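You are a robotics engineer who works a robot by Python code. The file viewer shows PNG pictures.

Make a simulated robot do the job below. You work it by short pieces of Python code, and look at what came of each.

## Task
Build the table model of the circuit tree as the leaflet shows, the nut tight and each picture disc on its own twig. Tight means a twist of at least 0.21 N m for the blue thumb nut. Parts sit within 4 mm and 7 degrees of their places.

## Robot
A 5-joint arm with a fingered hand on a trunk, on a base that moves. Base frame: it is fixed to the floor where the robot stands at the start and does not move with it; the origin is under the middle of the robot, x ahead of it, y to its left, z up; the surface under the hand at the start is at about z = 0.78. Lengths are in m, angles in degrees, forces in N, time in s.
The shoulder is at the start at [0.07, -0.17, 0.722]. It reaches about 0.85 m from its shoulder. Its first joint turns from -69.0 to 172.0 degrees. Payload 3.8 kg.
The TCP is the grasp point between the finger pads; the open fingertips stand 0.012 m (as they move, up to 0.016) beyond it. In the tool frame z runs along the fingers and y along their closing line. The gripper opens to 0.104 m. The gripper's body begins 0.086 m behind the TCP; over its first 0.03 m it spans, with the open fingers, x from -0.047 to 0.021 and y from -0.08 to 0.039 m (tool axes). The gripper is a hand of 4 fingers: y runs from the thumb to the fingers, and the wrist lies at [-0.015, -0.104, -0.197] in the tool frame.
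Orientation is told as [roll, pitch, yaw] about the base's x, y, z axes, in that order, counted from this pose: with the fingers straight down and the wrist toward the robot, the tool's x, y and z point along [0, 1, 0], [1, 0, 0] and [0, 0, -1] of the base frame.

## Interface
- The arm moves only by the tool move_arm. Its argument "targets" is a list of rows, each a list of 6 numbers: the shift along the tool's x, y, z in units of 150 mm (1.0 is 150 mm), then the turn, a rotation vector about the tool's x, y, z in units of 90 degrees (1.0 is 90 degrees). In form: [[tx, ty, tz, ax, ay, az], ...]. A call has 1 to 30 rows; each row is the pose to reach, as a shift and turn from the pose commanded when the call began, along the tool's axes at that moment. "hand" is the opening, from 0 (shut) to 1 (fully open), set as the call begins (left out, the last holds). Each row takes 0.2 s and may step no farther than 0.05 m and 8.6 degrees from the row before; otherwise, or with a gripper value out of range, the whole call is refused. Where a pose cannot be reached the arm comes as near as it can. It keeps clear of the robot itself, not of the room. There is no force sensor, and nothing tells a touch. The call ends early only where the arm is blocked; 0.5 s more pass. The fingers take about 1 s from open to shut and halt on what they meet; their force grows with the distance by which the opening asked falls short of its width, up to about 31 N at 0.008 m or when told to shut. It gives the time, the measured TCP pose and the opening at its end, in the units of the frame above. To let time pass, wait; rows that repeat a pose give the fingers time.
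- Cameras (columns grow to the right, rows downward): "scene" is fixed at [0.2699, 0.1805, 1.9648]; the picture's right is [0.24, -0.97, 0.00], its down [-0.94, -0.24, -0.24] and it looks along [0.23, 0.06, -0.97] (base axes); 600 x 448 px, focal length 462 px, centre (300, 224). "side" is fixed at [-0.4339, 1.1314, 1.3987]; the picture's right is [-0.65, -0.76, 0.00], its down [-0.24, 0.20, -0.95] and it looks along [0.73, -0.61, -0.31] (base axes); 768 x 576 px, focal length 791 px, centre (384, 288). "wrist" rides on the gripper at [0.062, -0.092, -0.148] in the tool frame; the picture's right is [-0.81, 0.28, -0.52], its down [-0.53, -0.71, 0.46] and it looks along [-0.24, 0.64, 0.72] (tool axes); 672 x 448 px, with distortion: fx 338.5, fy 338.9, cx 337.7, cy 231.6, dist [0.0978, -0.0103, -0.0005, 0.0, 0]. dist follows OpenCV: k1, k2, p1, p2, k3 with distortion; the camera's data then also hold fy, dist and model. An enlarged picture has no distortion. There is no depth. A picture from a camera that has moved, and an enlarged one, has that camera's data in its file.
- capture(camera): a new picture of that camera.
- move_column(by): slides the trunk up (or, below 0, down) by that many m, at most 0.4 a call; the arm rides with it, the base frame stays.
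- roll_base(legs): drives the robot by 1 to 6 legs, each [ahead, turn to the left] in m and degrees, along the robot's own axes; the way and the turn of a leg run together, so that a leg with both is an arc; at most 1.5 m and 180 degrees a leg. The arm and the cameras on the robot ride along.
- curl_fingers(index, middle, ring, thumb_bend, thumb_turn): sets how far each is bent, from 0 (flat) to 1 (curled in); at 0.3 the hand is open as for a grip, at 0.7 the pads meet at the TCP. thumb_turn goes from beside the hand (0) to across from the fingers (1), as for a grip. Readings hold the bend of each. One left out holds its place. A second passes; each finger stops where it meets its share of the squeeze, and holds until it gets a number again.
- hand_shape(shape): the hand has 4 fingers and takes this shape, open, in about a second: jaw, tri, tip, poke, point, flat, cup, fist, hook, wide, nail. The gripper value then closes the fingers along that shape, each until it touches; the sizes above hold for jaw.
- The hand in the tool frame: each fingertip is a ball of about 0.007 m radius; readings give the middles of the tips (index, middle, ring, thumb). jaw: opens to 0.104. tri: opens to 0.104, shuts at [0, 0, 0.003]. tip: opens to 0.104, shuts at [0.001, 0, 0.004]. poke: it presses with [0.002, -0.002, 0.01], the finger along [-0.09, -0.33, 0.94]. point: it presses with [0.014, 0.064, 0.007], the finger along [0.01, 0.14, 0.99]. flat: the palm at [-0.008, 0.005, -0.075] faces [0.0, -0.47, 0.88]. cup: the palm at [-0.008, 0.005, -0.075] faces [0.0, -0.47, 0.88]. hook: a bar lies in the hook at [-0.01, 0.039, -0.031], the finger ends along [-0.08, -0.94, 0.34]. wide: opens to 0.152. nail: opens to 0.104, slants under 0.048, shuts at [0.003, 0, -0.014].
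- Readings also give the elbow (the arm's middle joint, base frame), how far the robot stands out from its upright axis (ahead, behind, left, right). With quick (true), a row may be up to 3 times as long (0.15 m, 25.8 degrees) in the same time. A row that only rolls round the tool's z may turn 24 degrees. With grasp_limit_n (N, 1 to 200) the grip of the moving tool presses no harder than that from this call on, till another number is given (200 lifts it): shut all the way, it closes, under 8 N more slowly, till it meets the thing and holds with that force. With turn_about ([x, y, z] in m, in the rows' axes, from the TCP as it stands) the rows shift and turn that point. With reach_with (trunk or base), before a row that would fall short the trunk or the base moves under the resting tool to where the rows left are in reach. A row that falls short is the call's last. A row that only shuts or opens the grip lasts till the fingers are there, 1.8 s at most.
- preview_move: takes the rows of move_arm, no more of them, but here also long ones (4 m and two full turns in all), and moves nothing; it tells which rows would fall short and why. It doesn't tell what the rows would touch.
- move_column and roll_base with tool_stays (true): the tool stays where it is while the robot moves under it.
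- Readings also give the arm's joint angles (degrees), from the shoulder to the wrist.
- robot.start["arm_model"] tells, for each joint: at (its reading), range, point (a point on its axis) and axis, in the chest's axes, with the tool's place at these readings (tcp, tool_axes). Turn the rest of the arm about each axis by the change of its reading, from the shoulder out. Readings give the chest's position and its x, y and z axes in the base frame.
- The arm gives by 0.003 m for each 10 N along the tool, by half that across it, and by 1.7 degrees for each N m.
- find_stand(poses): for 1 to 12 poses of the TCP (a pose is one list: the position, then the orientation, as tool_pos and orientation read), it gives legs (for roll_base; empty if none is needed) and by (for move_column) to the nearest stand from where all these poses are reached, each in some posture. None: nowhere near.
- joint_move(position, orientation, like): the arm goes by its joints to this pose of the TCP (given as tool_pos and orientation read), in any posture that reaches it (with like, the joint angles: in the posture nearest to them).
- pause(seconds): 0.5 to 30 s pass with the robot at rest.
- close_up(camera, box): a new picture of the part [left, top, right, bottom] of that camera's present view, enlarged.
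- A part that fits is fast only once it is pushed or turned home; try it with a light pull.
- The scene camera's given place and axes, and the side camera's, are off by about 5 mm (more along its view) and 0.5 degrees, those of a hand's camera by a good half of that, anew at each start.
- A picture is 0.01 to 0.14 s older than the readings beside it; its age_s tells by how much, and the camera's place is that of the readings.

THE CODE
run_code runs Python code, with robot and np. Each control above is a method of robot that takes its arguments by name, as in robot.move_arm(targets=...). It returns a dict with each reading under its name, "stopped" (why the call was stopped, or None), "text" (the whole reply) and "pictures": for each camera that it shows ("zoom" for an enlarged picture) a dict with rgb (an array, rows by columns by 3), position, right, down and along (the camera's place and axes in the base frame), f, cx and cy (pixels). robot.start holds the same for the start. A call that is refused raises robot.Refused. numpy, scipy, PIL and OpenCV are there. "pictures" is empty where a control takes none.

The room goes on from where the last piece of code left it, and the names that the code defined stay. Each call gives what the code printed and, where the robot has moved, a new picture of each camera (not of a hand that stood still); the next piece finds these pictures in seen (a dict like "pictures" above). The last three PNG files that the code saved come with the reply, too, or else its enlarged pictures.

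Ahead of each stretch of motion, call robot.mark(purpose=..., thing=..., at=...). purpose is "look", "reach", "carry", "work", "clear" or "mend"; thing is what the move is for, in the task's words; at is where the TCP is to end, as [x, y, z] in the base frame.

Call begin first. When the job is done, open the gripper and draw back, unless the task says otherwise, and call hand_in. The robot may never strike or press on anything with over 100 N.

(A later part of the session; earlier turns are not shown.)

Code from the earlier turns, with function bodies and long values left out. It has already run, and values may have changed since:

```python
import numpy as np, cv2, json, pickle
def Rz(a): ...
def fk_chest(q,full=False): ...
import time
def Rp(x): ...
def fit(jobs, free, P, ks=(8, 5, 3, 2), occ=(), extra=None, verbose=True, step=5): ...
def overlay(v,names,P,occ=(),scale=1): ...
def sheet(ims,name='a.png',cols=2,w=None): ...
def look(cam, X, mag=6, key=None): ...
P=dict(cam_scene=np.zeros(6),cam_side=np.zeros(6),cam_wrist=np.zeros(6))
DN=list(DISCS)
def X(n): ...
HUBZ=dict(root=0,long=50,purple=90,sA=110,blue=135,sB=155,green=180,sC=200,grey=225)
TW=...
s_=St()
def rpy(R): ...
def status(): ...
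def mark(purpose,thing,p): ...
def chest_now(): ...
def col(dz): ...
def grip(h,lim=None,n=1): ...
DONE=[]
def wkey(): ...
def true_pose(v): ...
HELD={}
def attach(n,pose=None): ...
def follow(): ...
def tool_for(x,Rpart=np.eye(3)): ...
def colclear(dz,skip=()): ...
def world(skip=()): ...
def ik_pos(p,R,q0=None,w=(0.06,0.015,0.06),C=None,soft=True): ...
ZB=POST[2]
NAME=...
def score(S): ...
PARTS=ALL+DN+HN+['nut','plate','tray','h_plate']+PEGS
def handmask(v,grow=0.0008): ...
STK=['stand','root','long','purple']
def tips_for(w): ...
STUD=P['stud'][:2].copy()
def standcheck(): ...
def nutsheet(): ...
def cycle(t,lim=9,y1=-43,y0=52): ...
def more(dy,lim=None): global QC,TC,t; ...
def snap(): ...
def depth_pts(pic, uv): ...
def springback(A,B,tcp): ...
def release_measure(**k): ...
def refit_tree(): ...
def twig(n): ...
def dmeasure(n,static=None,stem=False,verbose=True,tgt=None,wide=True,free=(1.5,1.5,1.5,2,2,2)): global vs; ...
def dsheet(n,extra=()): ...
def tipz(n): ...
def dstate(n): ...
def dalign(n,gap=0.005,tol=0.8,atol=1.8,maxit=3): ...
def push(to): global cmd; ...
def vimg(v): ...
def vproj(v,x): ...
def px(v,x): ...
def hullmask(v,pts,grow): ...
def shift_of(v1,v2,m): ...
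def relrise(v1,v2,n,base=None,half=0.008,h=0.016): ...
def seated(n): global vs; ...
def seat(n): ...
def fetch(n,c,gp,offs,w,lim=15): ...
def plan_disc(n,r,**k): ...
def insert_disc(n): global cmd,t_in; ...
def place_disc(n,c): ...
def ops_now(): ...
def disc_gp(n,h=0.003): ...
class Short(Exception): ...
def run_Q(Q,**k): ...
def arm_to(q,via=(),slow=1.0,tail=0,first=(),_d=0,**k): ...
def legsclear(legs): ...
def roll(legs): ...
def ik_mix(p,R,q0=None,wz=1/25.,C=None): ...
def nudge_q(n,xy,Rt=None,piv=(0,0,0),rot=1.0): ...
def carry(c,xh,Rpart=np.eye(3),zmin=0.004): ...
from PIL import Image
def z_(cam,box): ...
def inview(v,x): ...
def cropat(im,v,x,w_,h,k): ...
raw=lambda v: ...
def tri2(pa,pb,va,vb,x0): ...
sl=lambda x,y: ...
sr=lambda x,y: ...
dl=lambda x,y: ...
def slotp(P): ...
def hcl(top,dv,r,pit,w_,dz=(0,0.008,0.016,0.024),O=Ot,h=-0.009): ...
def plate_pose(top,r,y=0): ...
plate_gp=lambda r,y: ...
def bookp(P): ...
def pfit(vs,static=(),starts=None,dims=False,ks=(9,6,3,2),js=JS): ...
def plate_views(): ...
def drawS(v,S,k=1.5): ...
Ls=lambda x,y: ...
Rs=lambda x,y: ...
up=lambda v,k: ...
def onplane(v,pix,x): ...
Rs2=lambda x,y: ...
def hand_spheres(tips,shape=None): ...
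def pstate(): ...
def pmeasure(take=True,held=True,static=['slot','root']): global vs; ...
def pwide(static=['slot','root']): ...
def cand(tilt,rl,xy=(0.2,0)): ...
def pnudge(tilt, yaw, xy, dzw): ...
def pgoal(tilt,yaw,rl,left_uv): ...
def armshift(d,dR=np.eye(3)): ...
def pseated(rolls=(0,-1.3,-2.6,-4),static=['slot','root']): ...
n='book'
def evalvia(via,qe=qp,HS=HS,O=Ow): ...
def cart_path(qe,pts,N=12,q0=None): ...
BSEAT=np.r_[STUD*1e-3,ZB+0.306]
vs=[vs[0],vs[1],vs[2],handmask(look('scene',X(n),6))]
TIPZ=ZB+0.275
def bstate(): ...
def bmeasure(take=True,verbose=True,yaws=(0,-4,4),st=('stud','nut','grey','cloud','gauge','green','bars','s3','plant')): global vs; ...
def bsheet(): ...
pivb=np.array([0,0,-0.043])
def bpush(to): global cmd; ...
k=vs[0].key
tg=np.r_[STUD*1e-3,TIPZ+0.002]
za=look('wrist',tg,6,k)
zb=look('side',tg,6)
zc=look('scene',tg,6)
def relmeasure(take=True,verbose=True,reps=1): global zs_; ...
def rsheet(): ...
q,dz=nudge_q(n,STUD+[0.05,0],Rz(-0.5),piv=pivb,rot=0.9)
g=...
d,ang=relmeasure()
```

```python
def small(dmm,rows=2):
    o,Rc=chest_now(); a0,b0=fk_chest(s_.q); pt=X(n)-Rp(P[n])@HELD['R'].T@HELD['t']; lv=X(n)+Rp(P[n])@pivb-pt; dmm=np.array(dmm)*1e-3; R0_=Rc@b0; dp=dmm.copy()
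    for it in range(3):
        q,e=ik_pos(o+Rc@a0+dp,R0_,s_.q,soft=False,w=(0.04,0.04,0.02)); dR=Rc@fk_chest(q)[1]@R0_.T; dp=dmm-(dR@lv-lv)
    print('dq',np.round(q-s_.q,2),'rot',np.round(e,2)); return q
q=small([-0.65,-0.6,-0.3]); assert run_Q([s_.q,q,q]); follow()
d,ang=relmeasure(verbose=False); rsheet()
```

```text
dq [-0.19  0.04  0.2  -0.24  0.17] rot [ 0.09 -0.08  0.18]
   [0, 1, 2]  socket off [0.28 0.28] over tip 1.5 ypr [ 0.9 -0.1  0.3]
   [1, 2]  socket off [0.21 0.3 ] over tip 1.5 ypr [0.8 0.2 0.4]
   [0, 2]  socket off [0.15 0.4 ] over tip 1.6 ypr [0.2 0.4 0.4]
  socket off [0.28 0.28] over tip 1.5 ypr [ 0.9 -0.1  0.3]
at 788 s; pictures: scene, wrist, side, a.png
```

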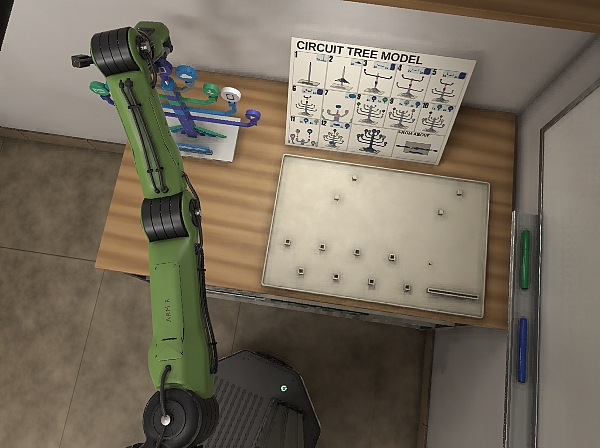

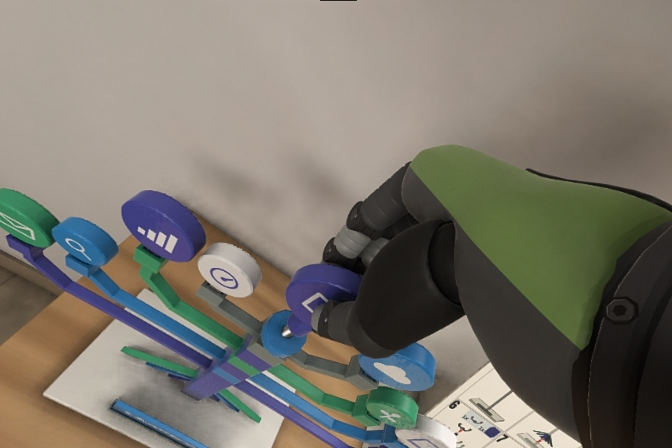

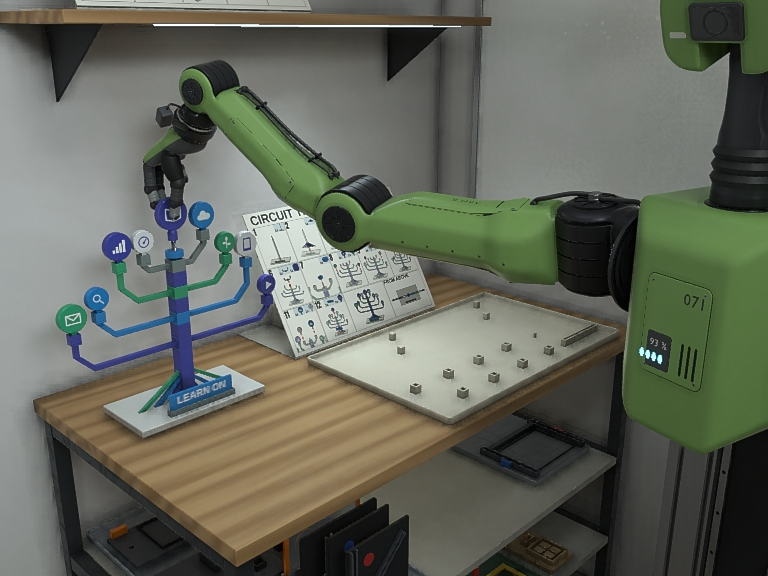

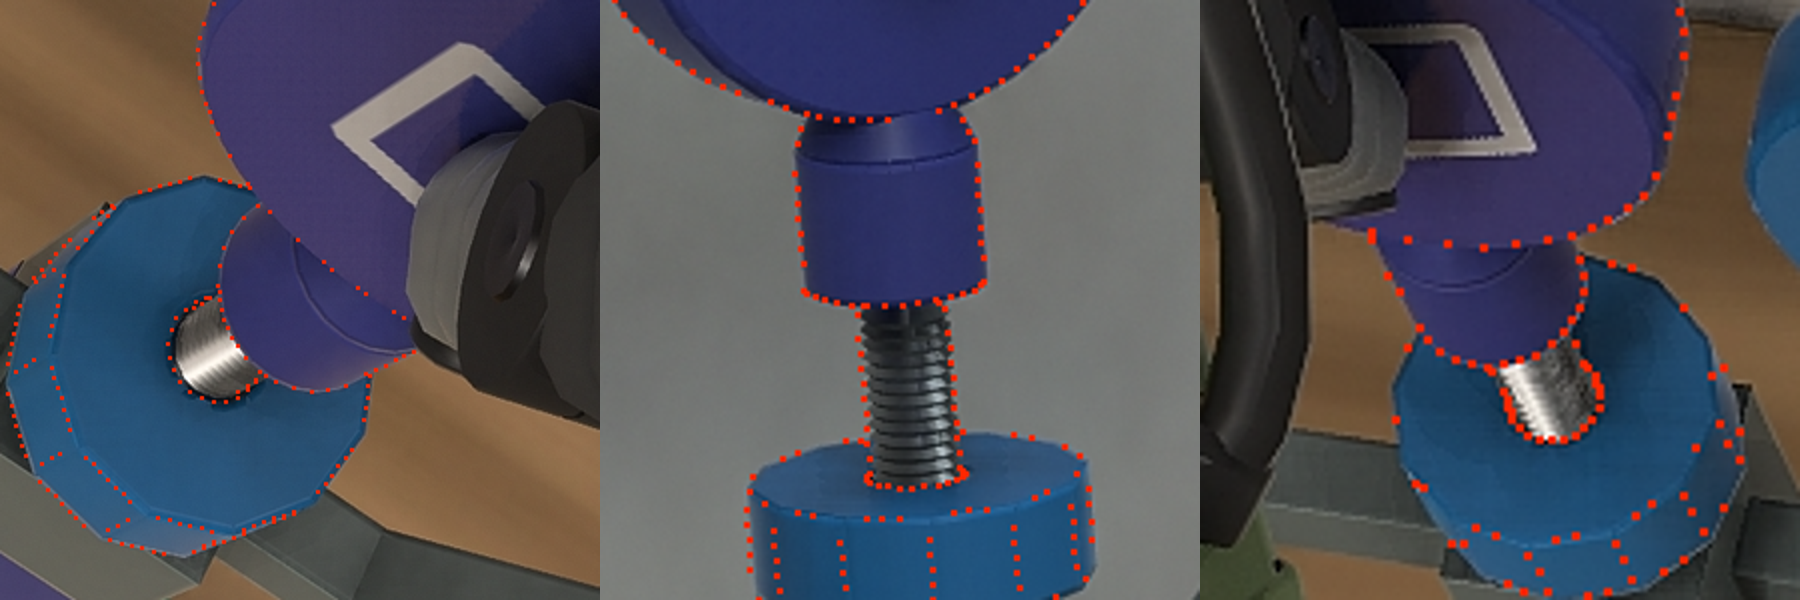

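```python
q=small([-0.3,-0.45,0.0]); assert run_Q([s_.q,q]); follow()
cmd=d[2]; t_in=HELD['t'].copy()
def bpush(to):
    global cmd,d
    col((to-cmd)*1e-3); cmd=to; follow(); d,a=relmeasure(verbose=False); print('   asked %.1f lag %.1f slip'%(cmd,d[2]-cmd),np.round((HELD['t']-t_in)*1e3,1),'w',s_.w); return d[2]
z=bpush(-2.2); rsheet()
```

```text
dq [-0.07  0.03  0.1  -0.13  0.06] rot [ 0.04 -0.04  0.08]
   [0, 1, 2]  socket off [-0.24  0.04] over tip -2.6 ypr [ 0.5 -0.2  0.3]
   [1, 2]  socket off [-0.41  0.16] over tip -2.6 ypr [0.3 0.1 0.4]
   [0, 2]  socket off [-0.29  0.05] over tip -2.5 ypr [ 0.5 -0.2  0.3]
  socket off [-0.24  0.04] over tip -2.6 ypr [ 0.5 -0.2  0.3]
   asked -2.2 lag -0.4 slip [ 0.1 -0.1 -0.1] w 0.0064
at 789 s; pictures: scene, wrist, side, a.png
```

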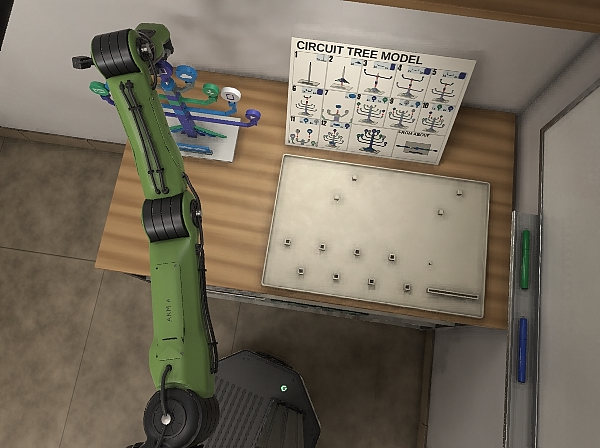

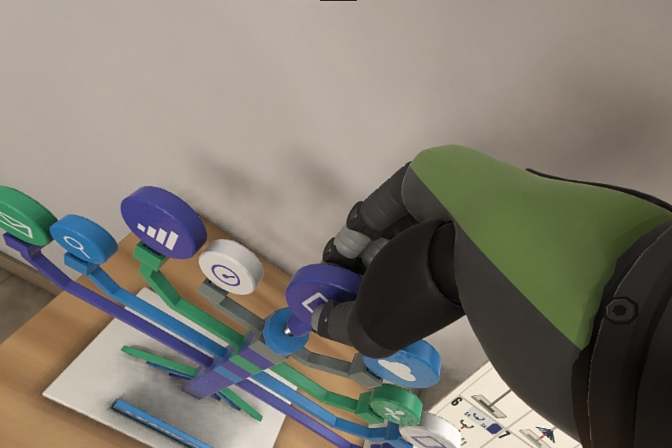

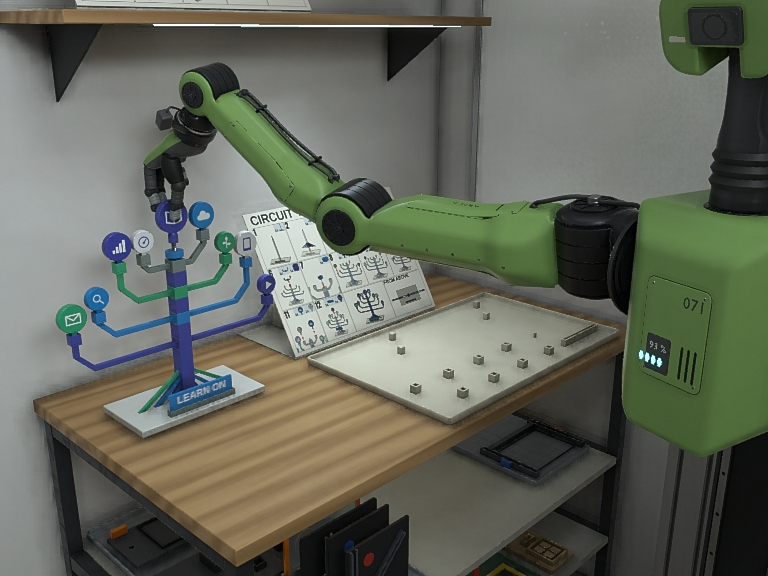

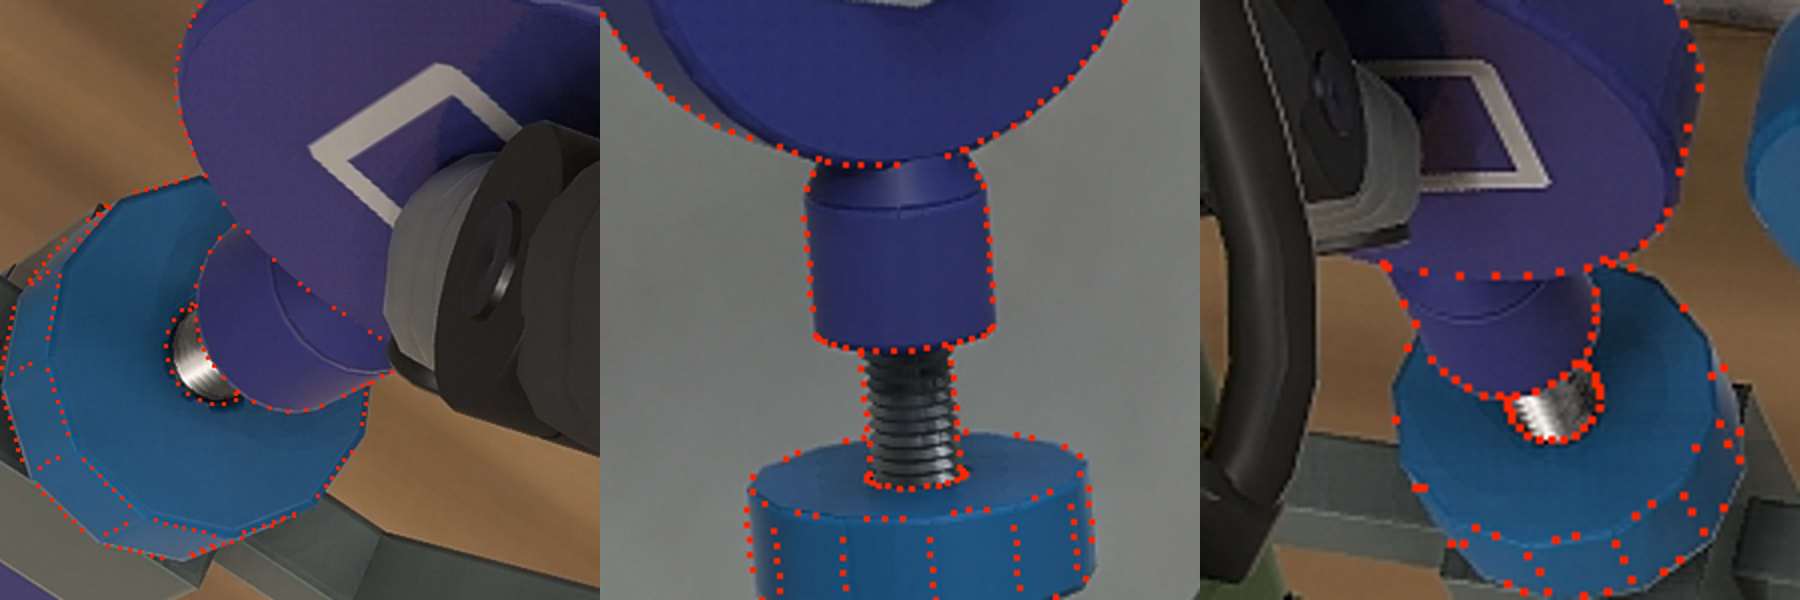

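```python
z=bpush(-13.2); rsheet()
```

```text
[0, 1, 2]  socket off [-0.1   0.04] over tip -12.0 ypr [0.6 0.  0. ]
   [1, 2]  socket off [-0.3   0.17] over tip -12.0 ypr [0.2 0.4 0.2]
   [0, 2]  socket off [-0.18  0.  ] over tip -11.9 ypr [0.5 0.  0.1]
  socket off [-0.1   0.04] over tip -12.0 ypr [0.6 0.  0. ]
   asked -13.2 lag 1.2 slip [ 0.2  0.3 -0.3] w 0.0064
at 790 s; pictures: scene, wrist, side, a.png
```

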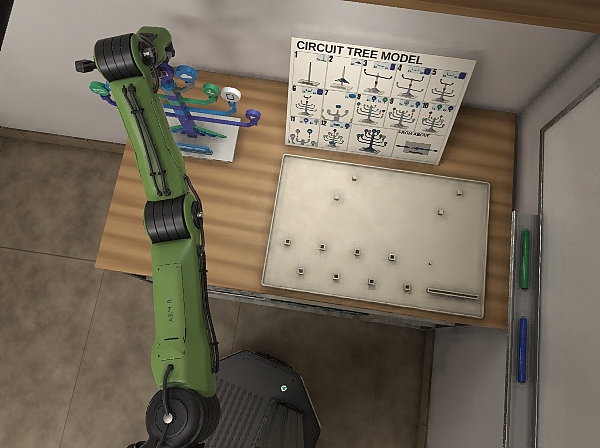

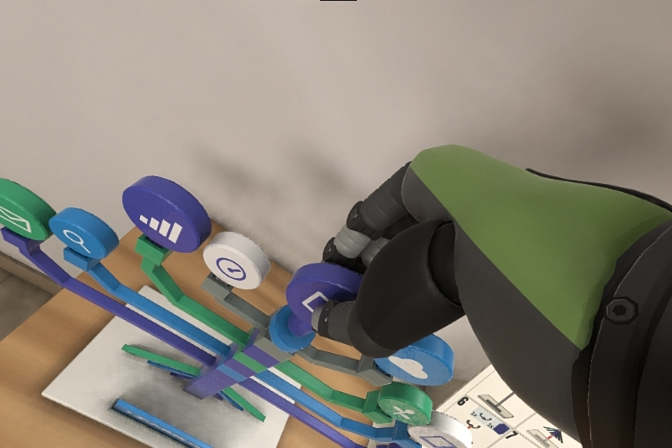

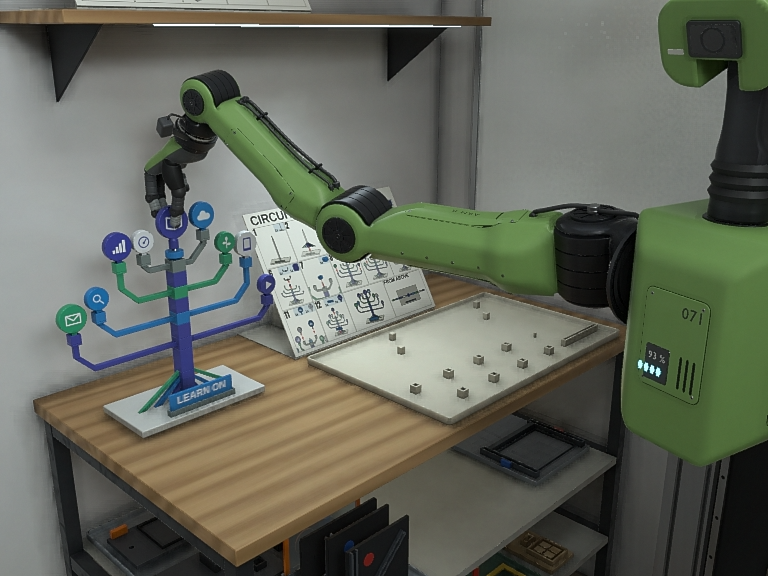

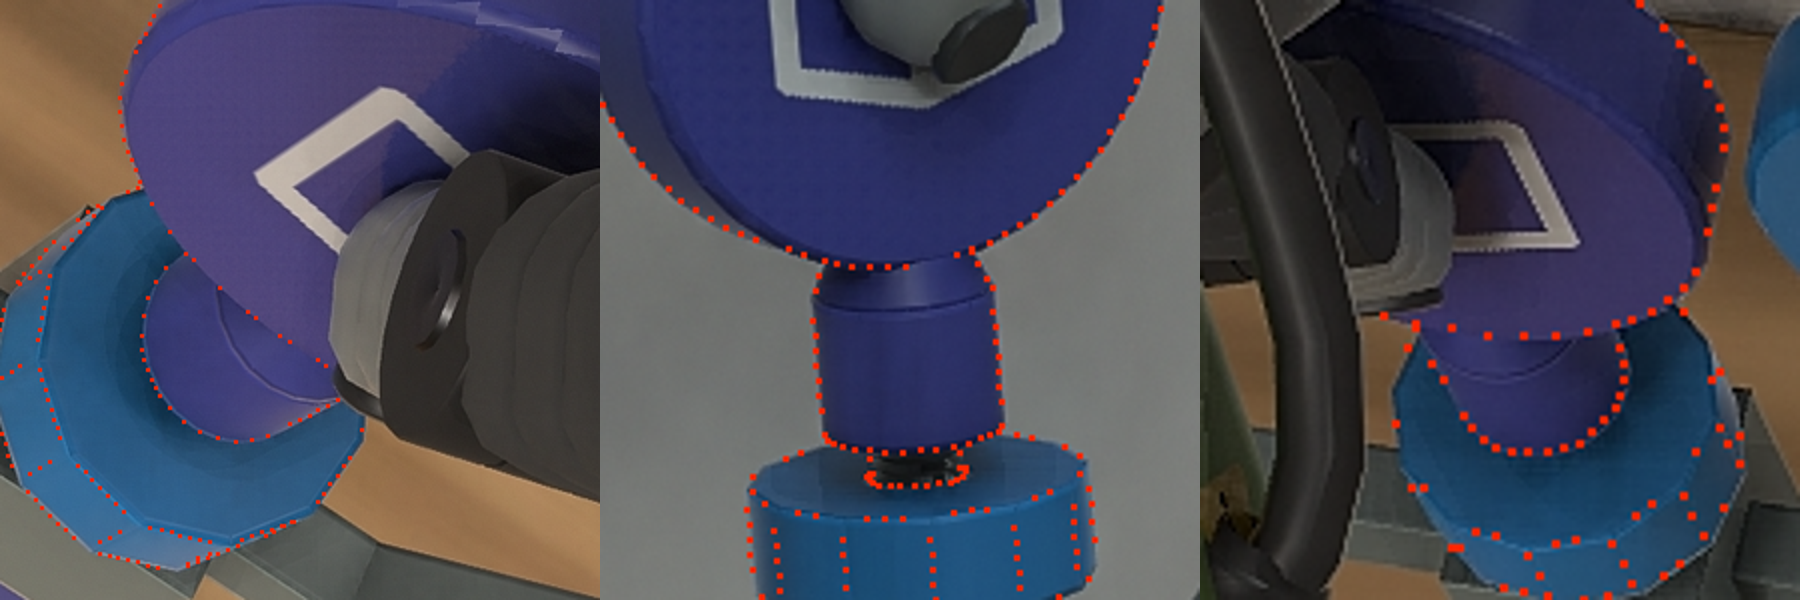

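```python
z=bpush(-16.5); status()
a=z_('scene',[350,126,392,158]); sheet([Image.fromarray(a['rgb']).resize((900,672),Image.BICUBIC),raw(look('side',np.r_[STUD*1e-3,TIPZ],6))],cols=2,w=900)
```

```text
[0, 1, 2]  socket off [-0.11  0.04] over tip -12.0 ypr [ 0.6 -0.1  0. ]
   [1, 2]  socket off [-0.27  0.14] over tip -12.0 ypr [0.3 0.2 0.1]
   [0, 2]  socket off [-0.21  0.03] over tip -11.8 ypr [ 0.5 -0.1  0.1]
  socket off [-0.11  0.04] over tip -12.0 ypr [ 0.6 -0.1  0. ]
   asked -16.5 lag 4.5 slip [ 0.   0.8 -1.2] w 0.0072
t 790.6 tcp [ 782.2  525.9 1103.8] rpy [-0.24 -0.47  4.  ] base [-0.044  0.303 75.582] zt 1.1287 q [ 80.1  60.7  48.1 -96.5  14.1] w 0.0072 | fk err [-1.1  1.  -0. ] [-0.17  0.1   0.02]
at 791 s; pictures: scene, wrist, side, a.png
```

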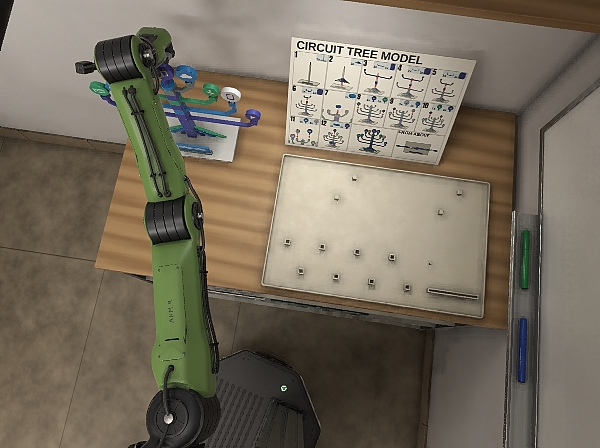

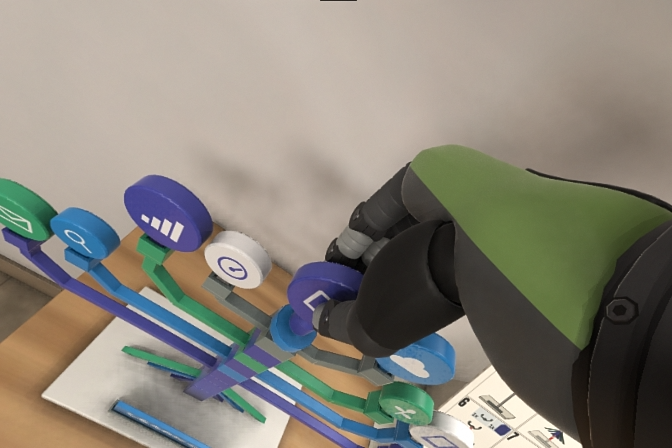

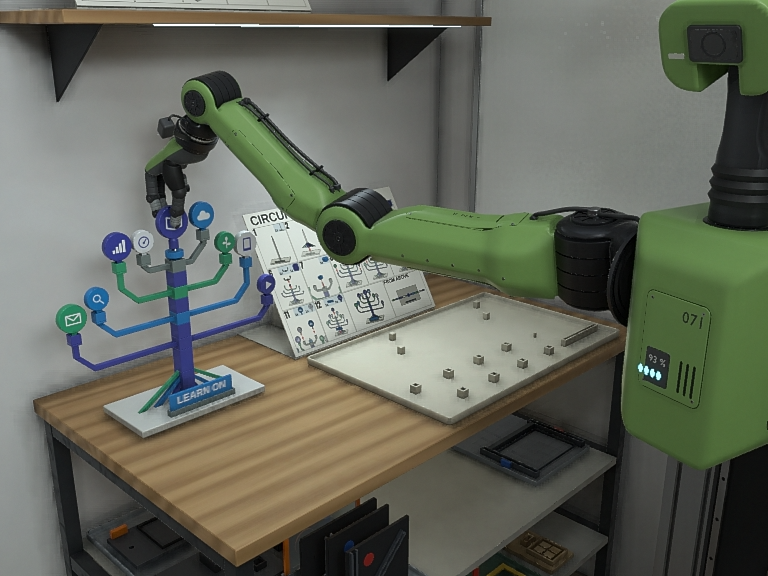

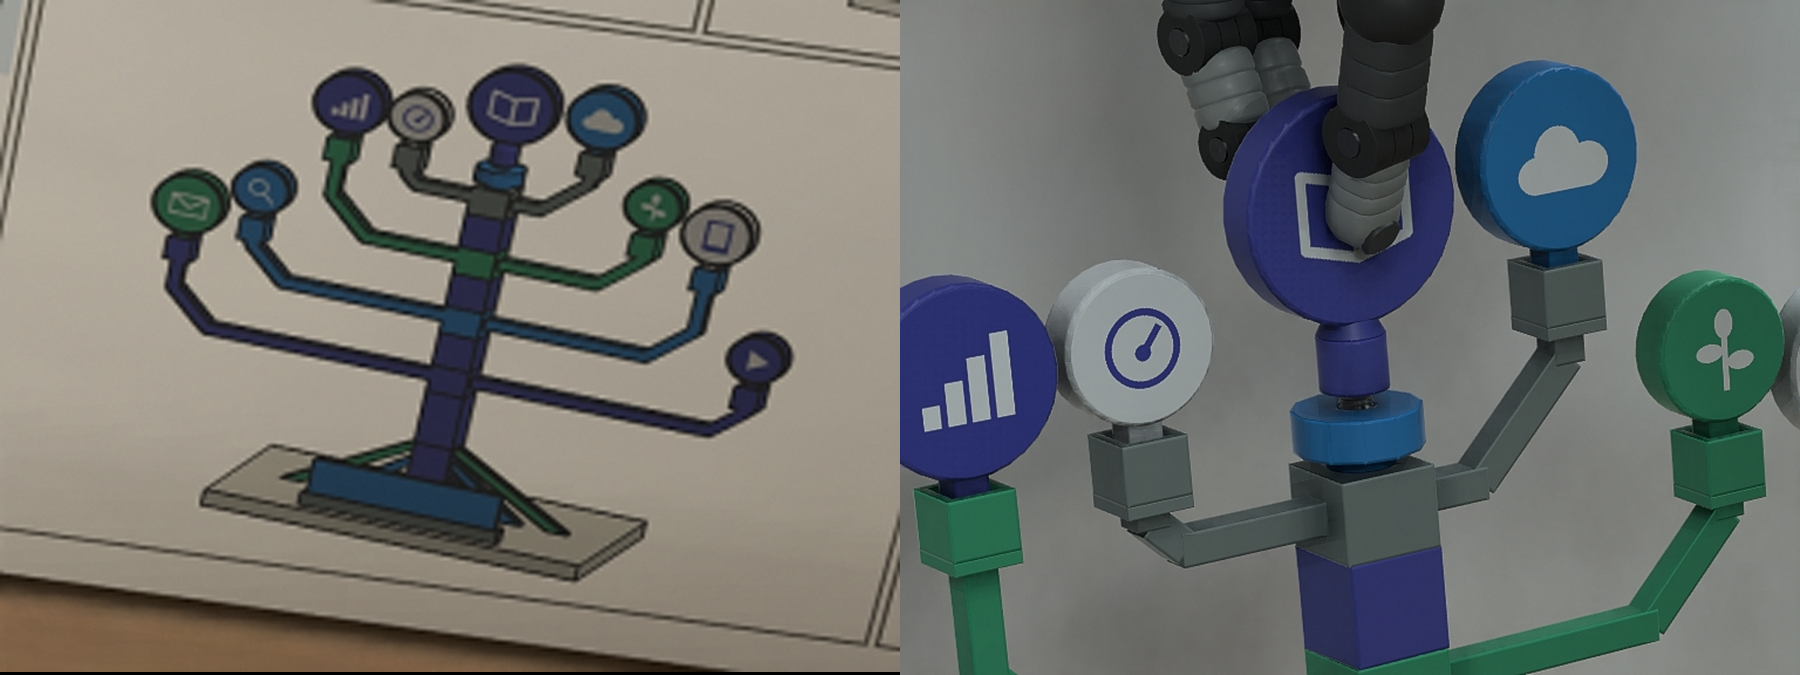

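```python
mark('clear',NAME[n],s_.p+[-0.15,0,0.05]); grip(0.28); HELD.clear(); DONE.append(n); STK.append(n); status()
d,ang=bmeasure(yaws=(0,-4,4,-8,8,-14,14)); bsheet()
```

```text
t 791.9 tcp [ 784.1  524.  1100.7] rpy [-0.4  0.1  3.9] base [-0.044  0.303 75.57 ] zt 1.1288 q [ 79.9  60.7  47.5 -96.5  14.1] w 0.0282 | fk err [0.5 0.2 1.4] [-0.02  0.03  0.02]
  book [ 782.75  523.56 1099.27    0.57    0.24    0.02] vs hand [ 0.3 -0.2 -0.1  0.   0.3 -0. ] j [-0.34  0.13 -0.85  0.02 -0.06  0.04] score 1779
  socket off [-0.   -0.16] over tip -12.1 ypr [0.6 0.2 0. ]
at 792 s; pictures: scene, wrist, side, a.png
```

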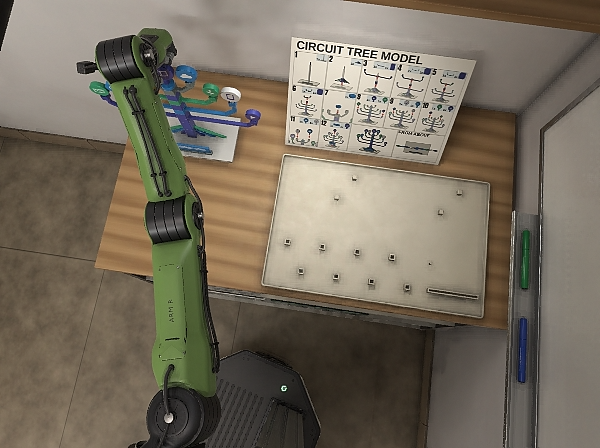

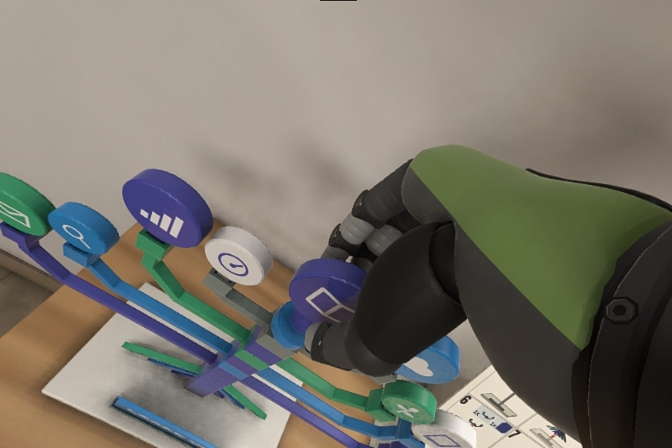

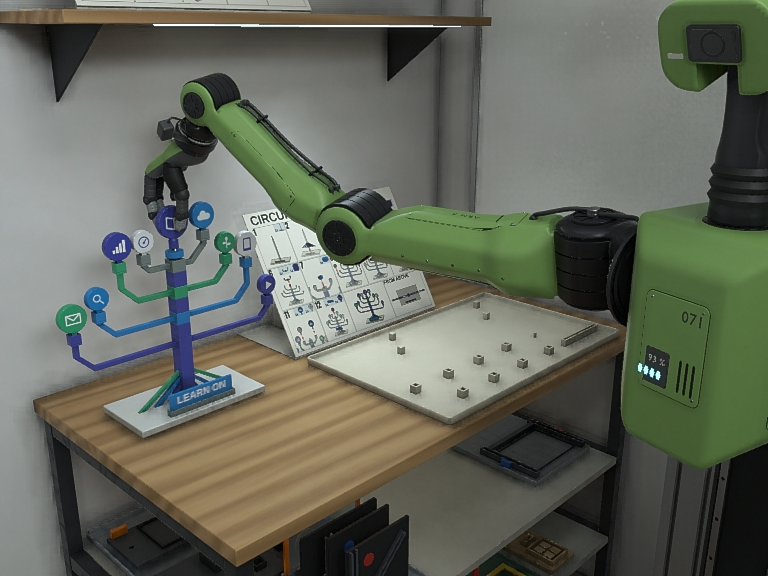

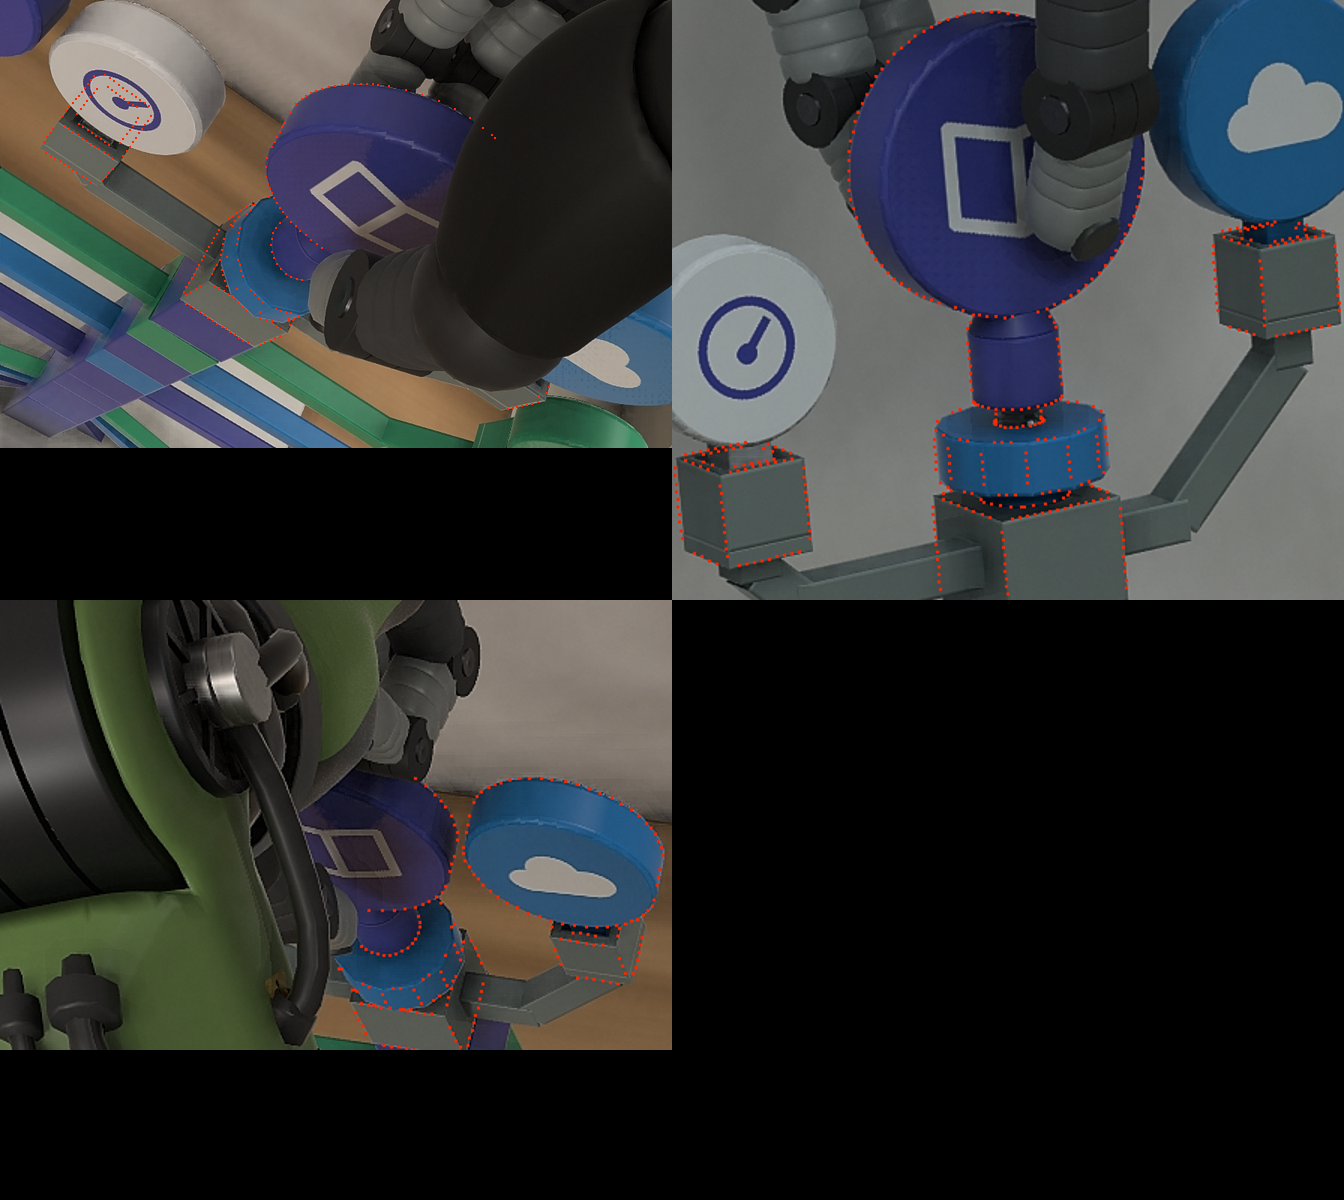

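```python
print(colclear(0.055)[0])
zt0=s_.zt; s_.zt+=0.055
try:
    o,Rc=chest_now(); a0,b0=fk_chest(s_.q); p0=o+Rc@a0; R0_=Rc@b0; Ow=world()
    for offs_ in ([[-0.04,0,0.004],[-0.10,0,0.012],[-0.2,0,0.04]],[[-0.04,0.005,0.004],[-0.10,0.02,0.015],[-0.2,0.05,0.06]]):
        Qo=[s_.q]
        for x in offs_: Qo.append(ik_pos(p0+x,R0_,Qo[-1],w=0.02)[0])
        Qo=Qo[1:]
        for w_ in(0.028,0.07,0.104):
            L,Jt,cl,T,cg=evalvia(Qo[:-1],Qo[-1],hand_spheres(tips_for(w_)),Ow); print(w_,round(L,2),round(Jt),cl,round(cg,3))
        print([np.round(x).astype(int).tolist() for x in Qo],np.round(T[-1],3),np.round(rpy(Rc@fk_chest(Qo[-1])[1])))
finally: s_.zt=zt0
```

```text
{'book': (0.0076, 582)}
0.028 0.17 158 (-0.0256, 'shelf', 1770) 0.07
0.07 0.17 158 (-0.0256, 'shelf', 1770) 0.07
0.104 0.17 158 (-0.0256, 'shelf', 1770) 0.07
[[79, 60, 52, -108, 11], [117, 61, 10, -108, -3], [124, 56, 4, -113, -22]] [0.637 0.547 1.196] [27. 22. 60.]
0.028 0.23 218 (0.0168, 'book', 194) 0.091
0.07 0.23 218 (0.0184, 'book', 274) 0.091
0.104 0.23 218 (0.0214, 'book', 274) 0.091
[[76, 60, 56, -107, 14], [33, 71, 105, -108, 40], [20, 81, 132, -109, 52]] [0.584 0.574 1.214] [-25. -51.  30.]
at 792 s; pictures: none, as the robot has not moved
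```

```python
mark('clear',NAME[n],[0.584,0.574,1.214])
col(0.055)
L,Jt,cl,T,cg=evalvia(Qo[:-1],Qo[-1],hand_spheres(tips_for(0.104)),Ow); print(cl); assert cl[0]>0.015
L,Jt,cl,T,cg=evalvia(Qo[:-1],Qo[-1],hand_spheres(tips_for(0.028)),Ow); print(cl); assert cl[0]>0.012
arm_to(Qo[-1],via=Qo[:-1],hand=1.0,slow=0.7); status()
a=z_('side',[40,185,340,445]); b=z_('scene',[80,50,270,175])
sheet([Image.fromarray(a['rgb']),Image.fromarray(b['rgb'])],cols=2,w=850)
```

```text
(0.0209, 'shelf', 10)
(0.0176, 'book', 194)
t 796.5 tcp [ 584.1  574.6 1215.2] rpy [-25.5 -50.7  30.1] base [-0.044  0.302 75.576] zt 1.1845 q [  20.2   81.6  131.4 -108.5   52.3] w 0.0982 | fk err [-0.7  0.6  0.3] [ 0.07 -0.04  0.11]
at 797 s; pictures: scene, wrist, side, a.png
```

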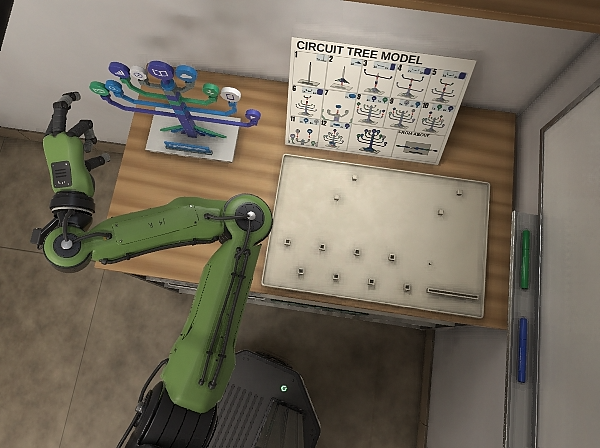

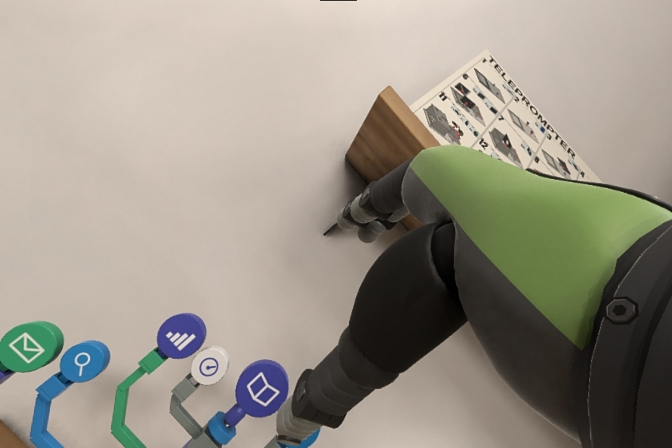

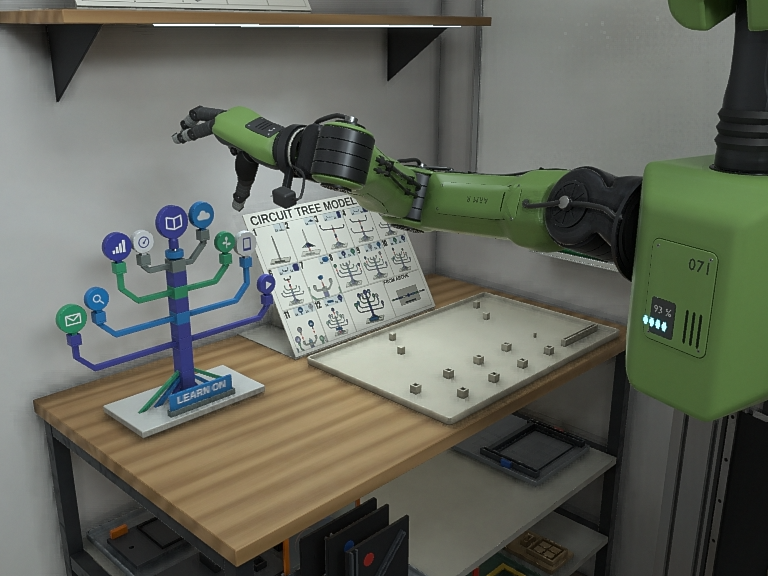

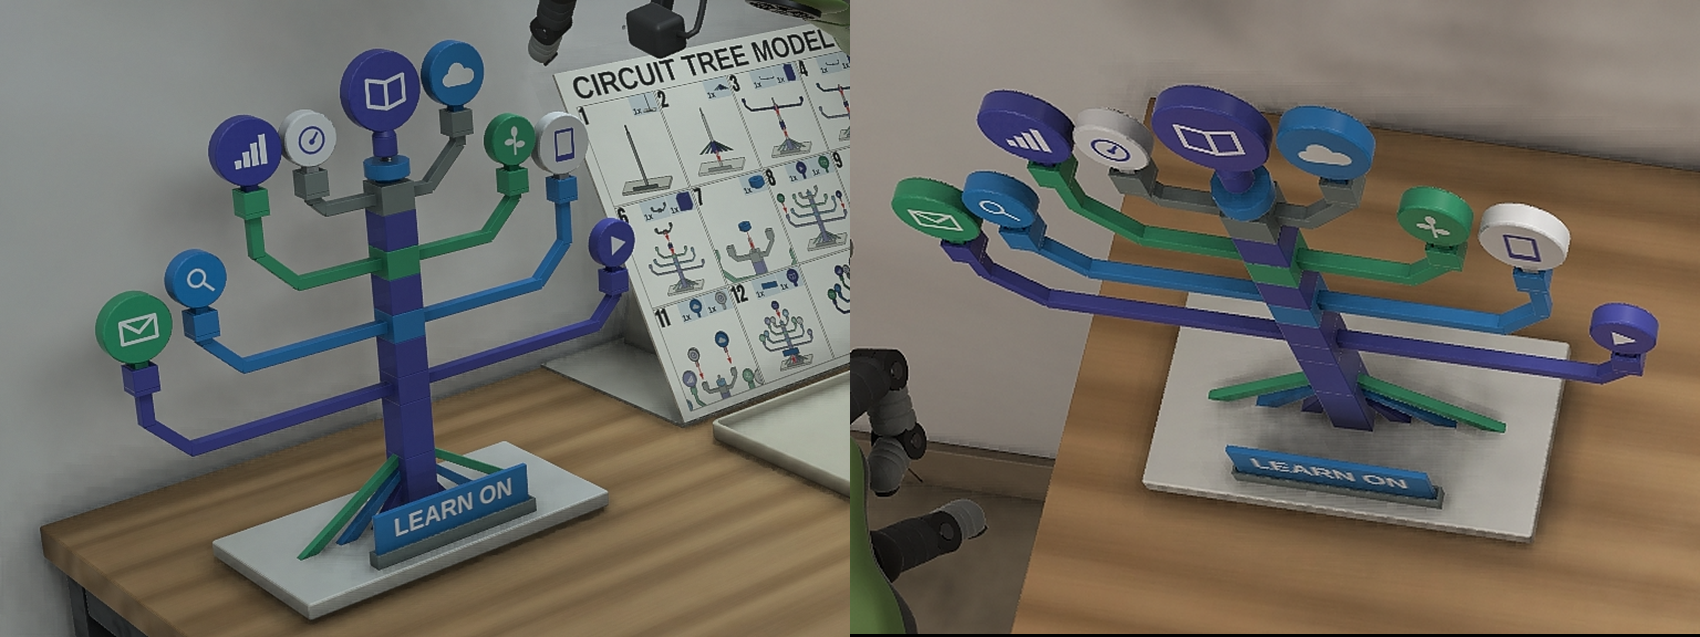

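```python
standcheck()
V=refit_tree()
for m in DN:
    vv=[look('side',X(m)+[0,0,-0.012],6),look('scene',X(m)+[0,0,-0.012],6)]
    if m=='book': nom=np.r_[P['stand'][:2],ZB*1e3+306]
    else:
        b=TW[m][0]; keep=P[b].copy(); P[b]=np.r_[P['stand'][:2],ZB*1e3+HUBZ[b],0,0,0]; nom=seat(m)*1e3; P[b]=keep
    x0=P[m].copy(); best=None
    for y in(0,-3,3):
        P[m]=x0+[0,0,0,y,0,0]; sc=score(fit([(v,[m]) for v in vv],{m:[2,2,2,3,3,3]},P,ks=(6,4,3,2),occ=PARTS,verbose=False,step=3))
        if best is None or sc>best[0]: best=(sc,P[m].copy())
    P[m]=best[1]; print('%-6s'%m,'off',np.round(P[m][:3]-nom,1),'ypr',np.round(P[m][3:],1),round(best[0]))
vv=[look('side',X('slot')+[0,0,0.015],6),look('scene',X('slot')+[0,0,0.015],6)]; best=None
for tl in(-3,0,3):
    P['plate']=np.r_[X('slot')*1e3+[0.6*tl,0,36],0,tl,0]; sc=score(fit([(v,['plate']) for v in vv],{'plate':[2,2,2,2,3,2]},P,ks=(5,3,2),occ=PARTS,verbose=False,step=3))
    if best is None or sc>best[0]: best=(sc,P['plate'].copy())
P['plate']=best[1]; print('plate off',np.round(P['plate'][:3]-X('slot')*1e3-[0,0,36],1),np.round(P['plate'][3:],1))
v6=[look('side',X('nut'),6),look('scene',X('nut'),6)]; x0=P['nut'].copy(); fit([(v,['nut']) for v in v6],{'nut':[1,1,1,4,.3,.3]},P,ks=(4,3,2),occ=PARTS,verbose=False,step=2); print('nut change',np.round(P['nut']-x0,2))
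sheet([overlay(vv[0],['plate','slot'],P),raw(v6[0])],cols=2,w=768)
```

```text
stand moved [ 0.05  0.07  0.17 -0.    0.18  0.07] score 429
purple [ 0.33  0.1   0.18 -0.01 -0.55 -0.01] 2004
blue [ 0.18 -0.04  0.14  0.06  0.06 -0.  ] 1928
green [ 0.35 -0.05 -0.06 -0.62 -0.09 -0.02] 1736
grey [ 0.04 -0.06 -0.02 -0.82  0.2  -0.01] 893
phone  off [ 0.3 -0.1  0. ] ypr [-0.7  0.  -0.1] 165
gauge  off [ 0.7 -0.  -0.2] ypr [-1.  -1.  -0.5] 136
cloud  off [-0.7  0.  -0.4] ypr [ 2.2 -0.2 -0.3] 219
play   off [0.1 0.1 0.3] ypr [ 1.2 -0.  -0.2] 151
mail   off [-0.2  0.1 -0.2] ypr [ 0.4 -0.1  0.4] 200
plant  off [-1.   0.2 -0.4] ypr [-0.9 -0.1 -0.3] 171
bars   off [ 0.8  0.1 -0.3] ypr [-2.  -0.1 -0.3] 215
lens   off [-0.4  0.2 -0.2] ypr [ 1.1 -0.1  0.2] 181
book   off [ 0.2 -0.2 -0. ] ypr [0.4 0.2 0.1] 320
plate off [0.6 0.  0.2] [-0.  -2.5  0. ]
nut change [ 0.19 -0.21 -0.12 -0.82  0.02  0.02]
at 797 s; pictures: a.png
```

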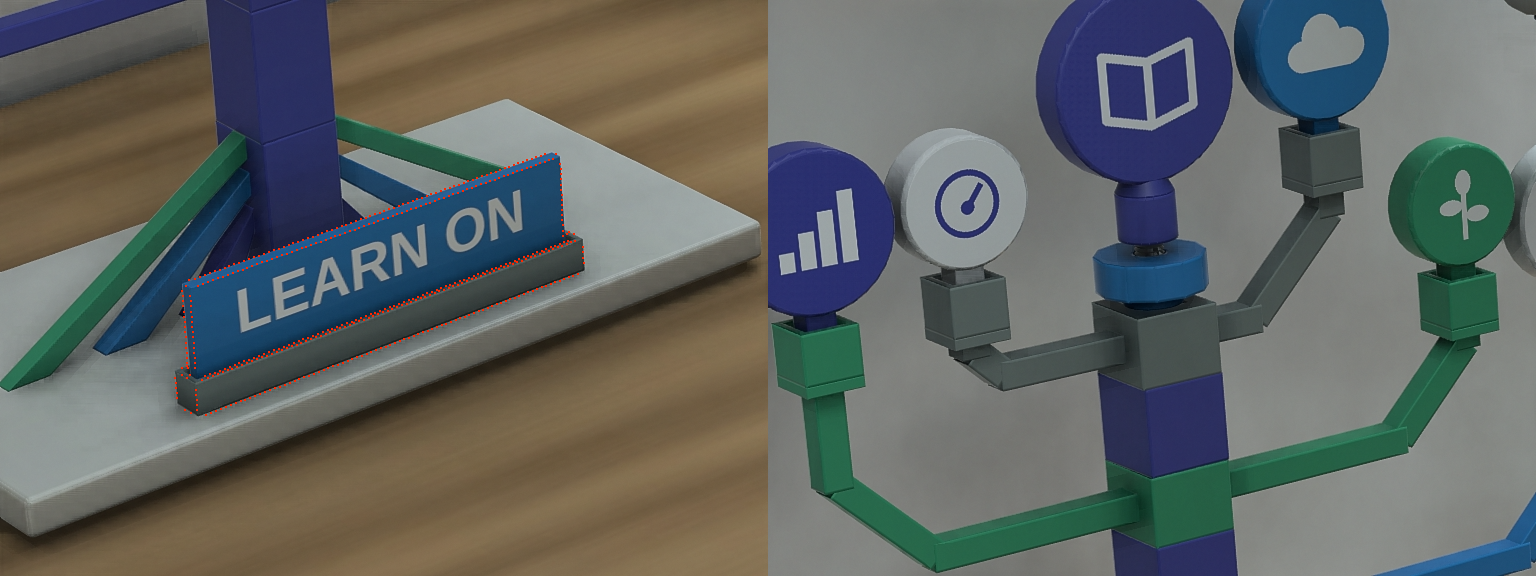

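Request:
hand_in()

```text
Handed in.
```

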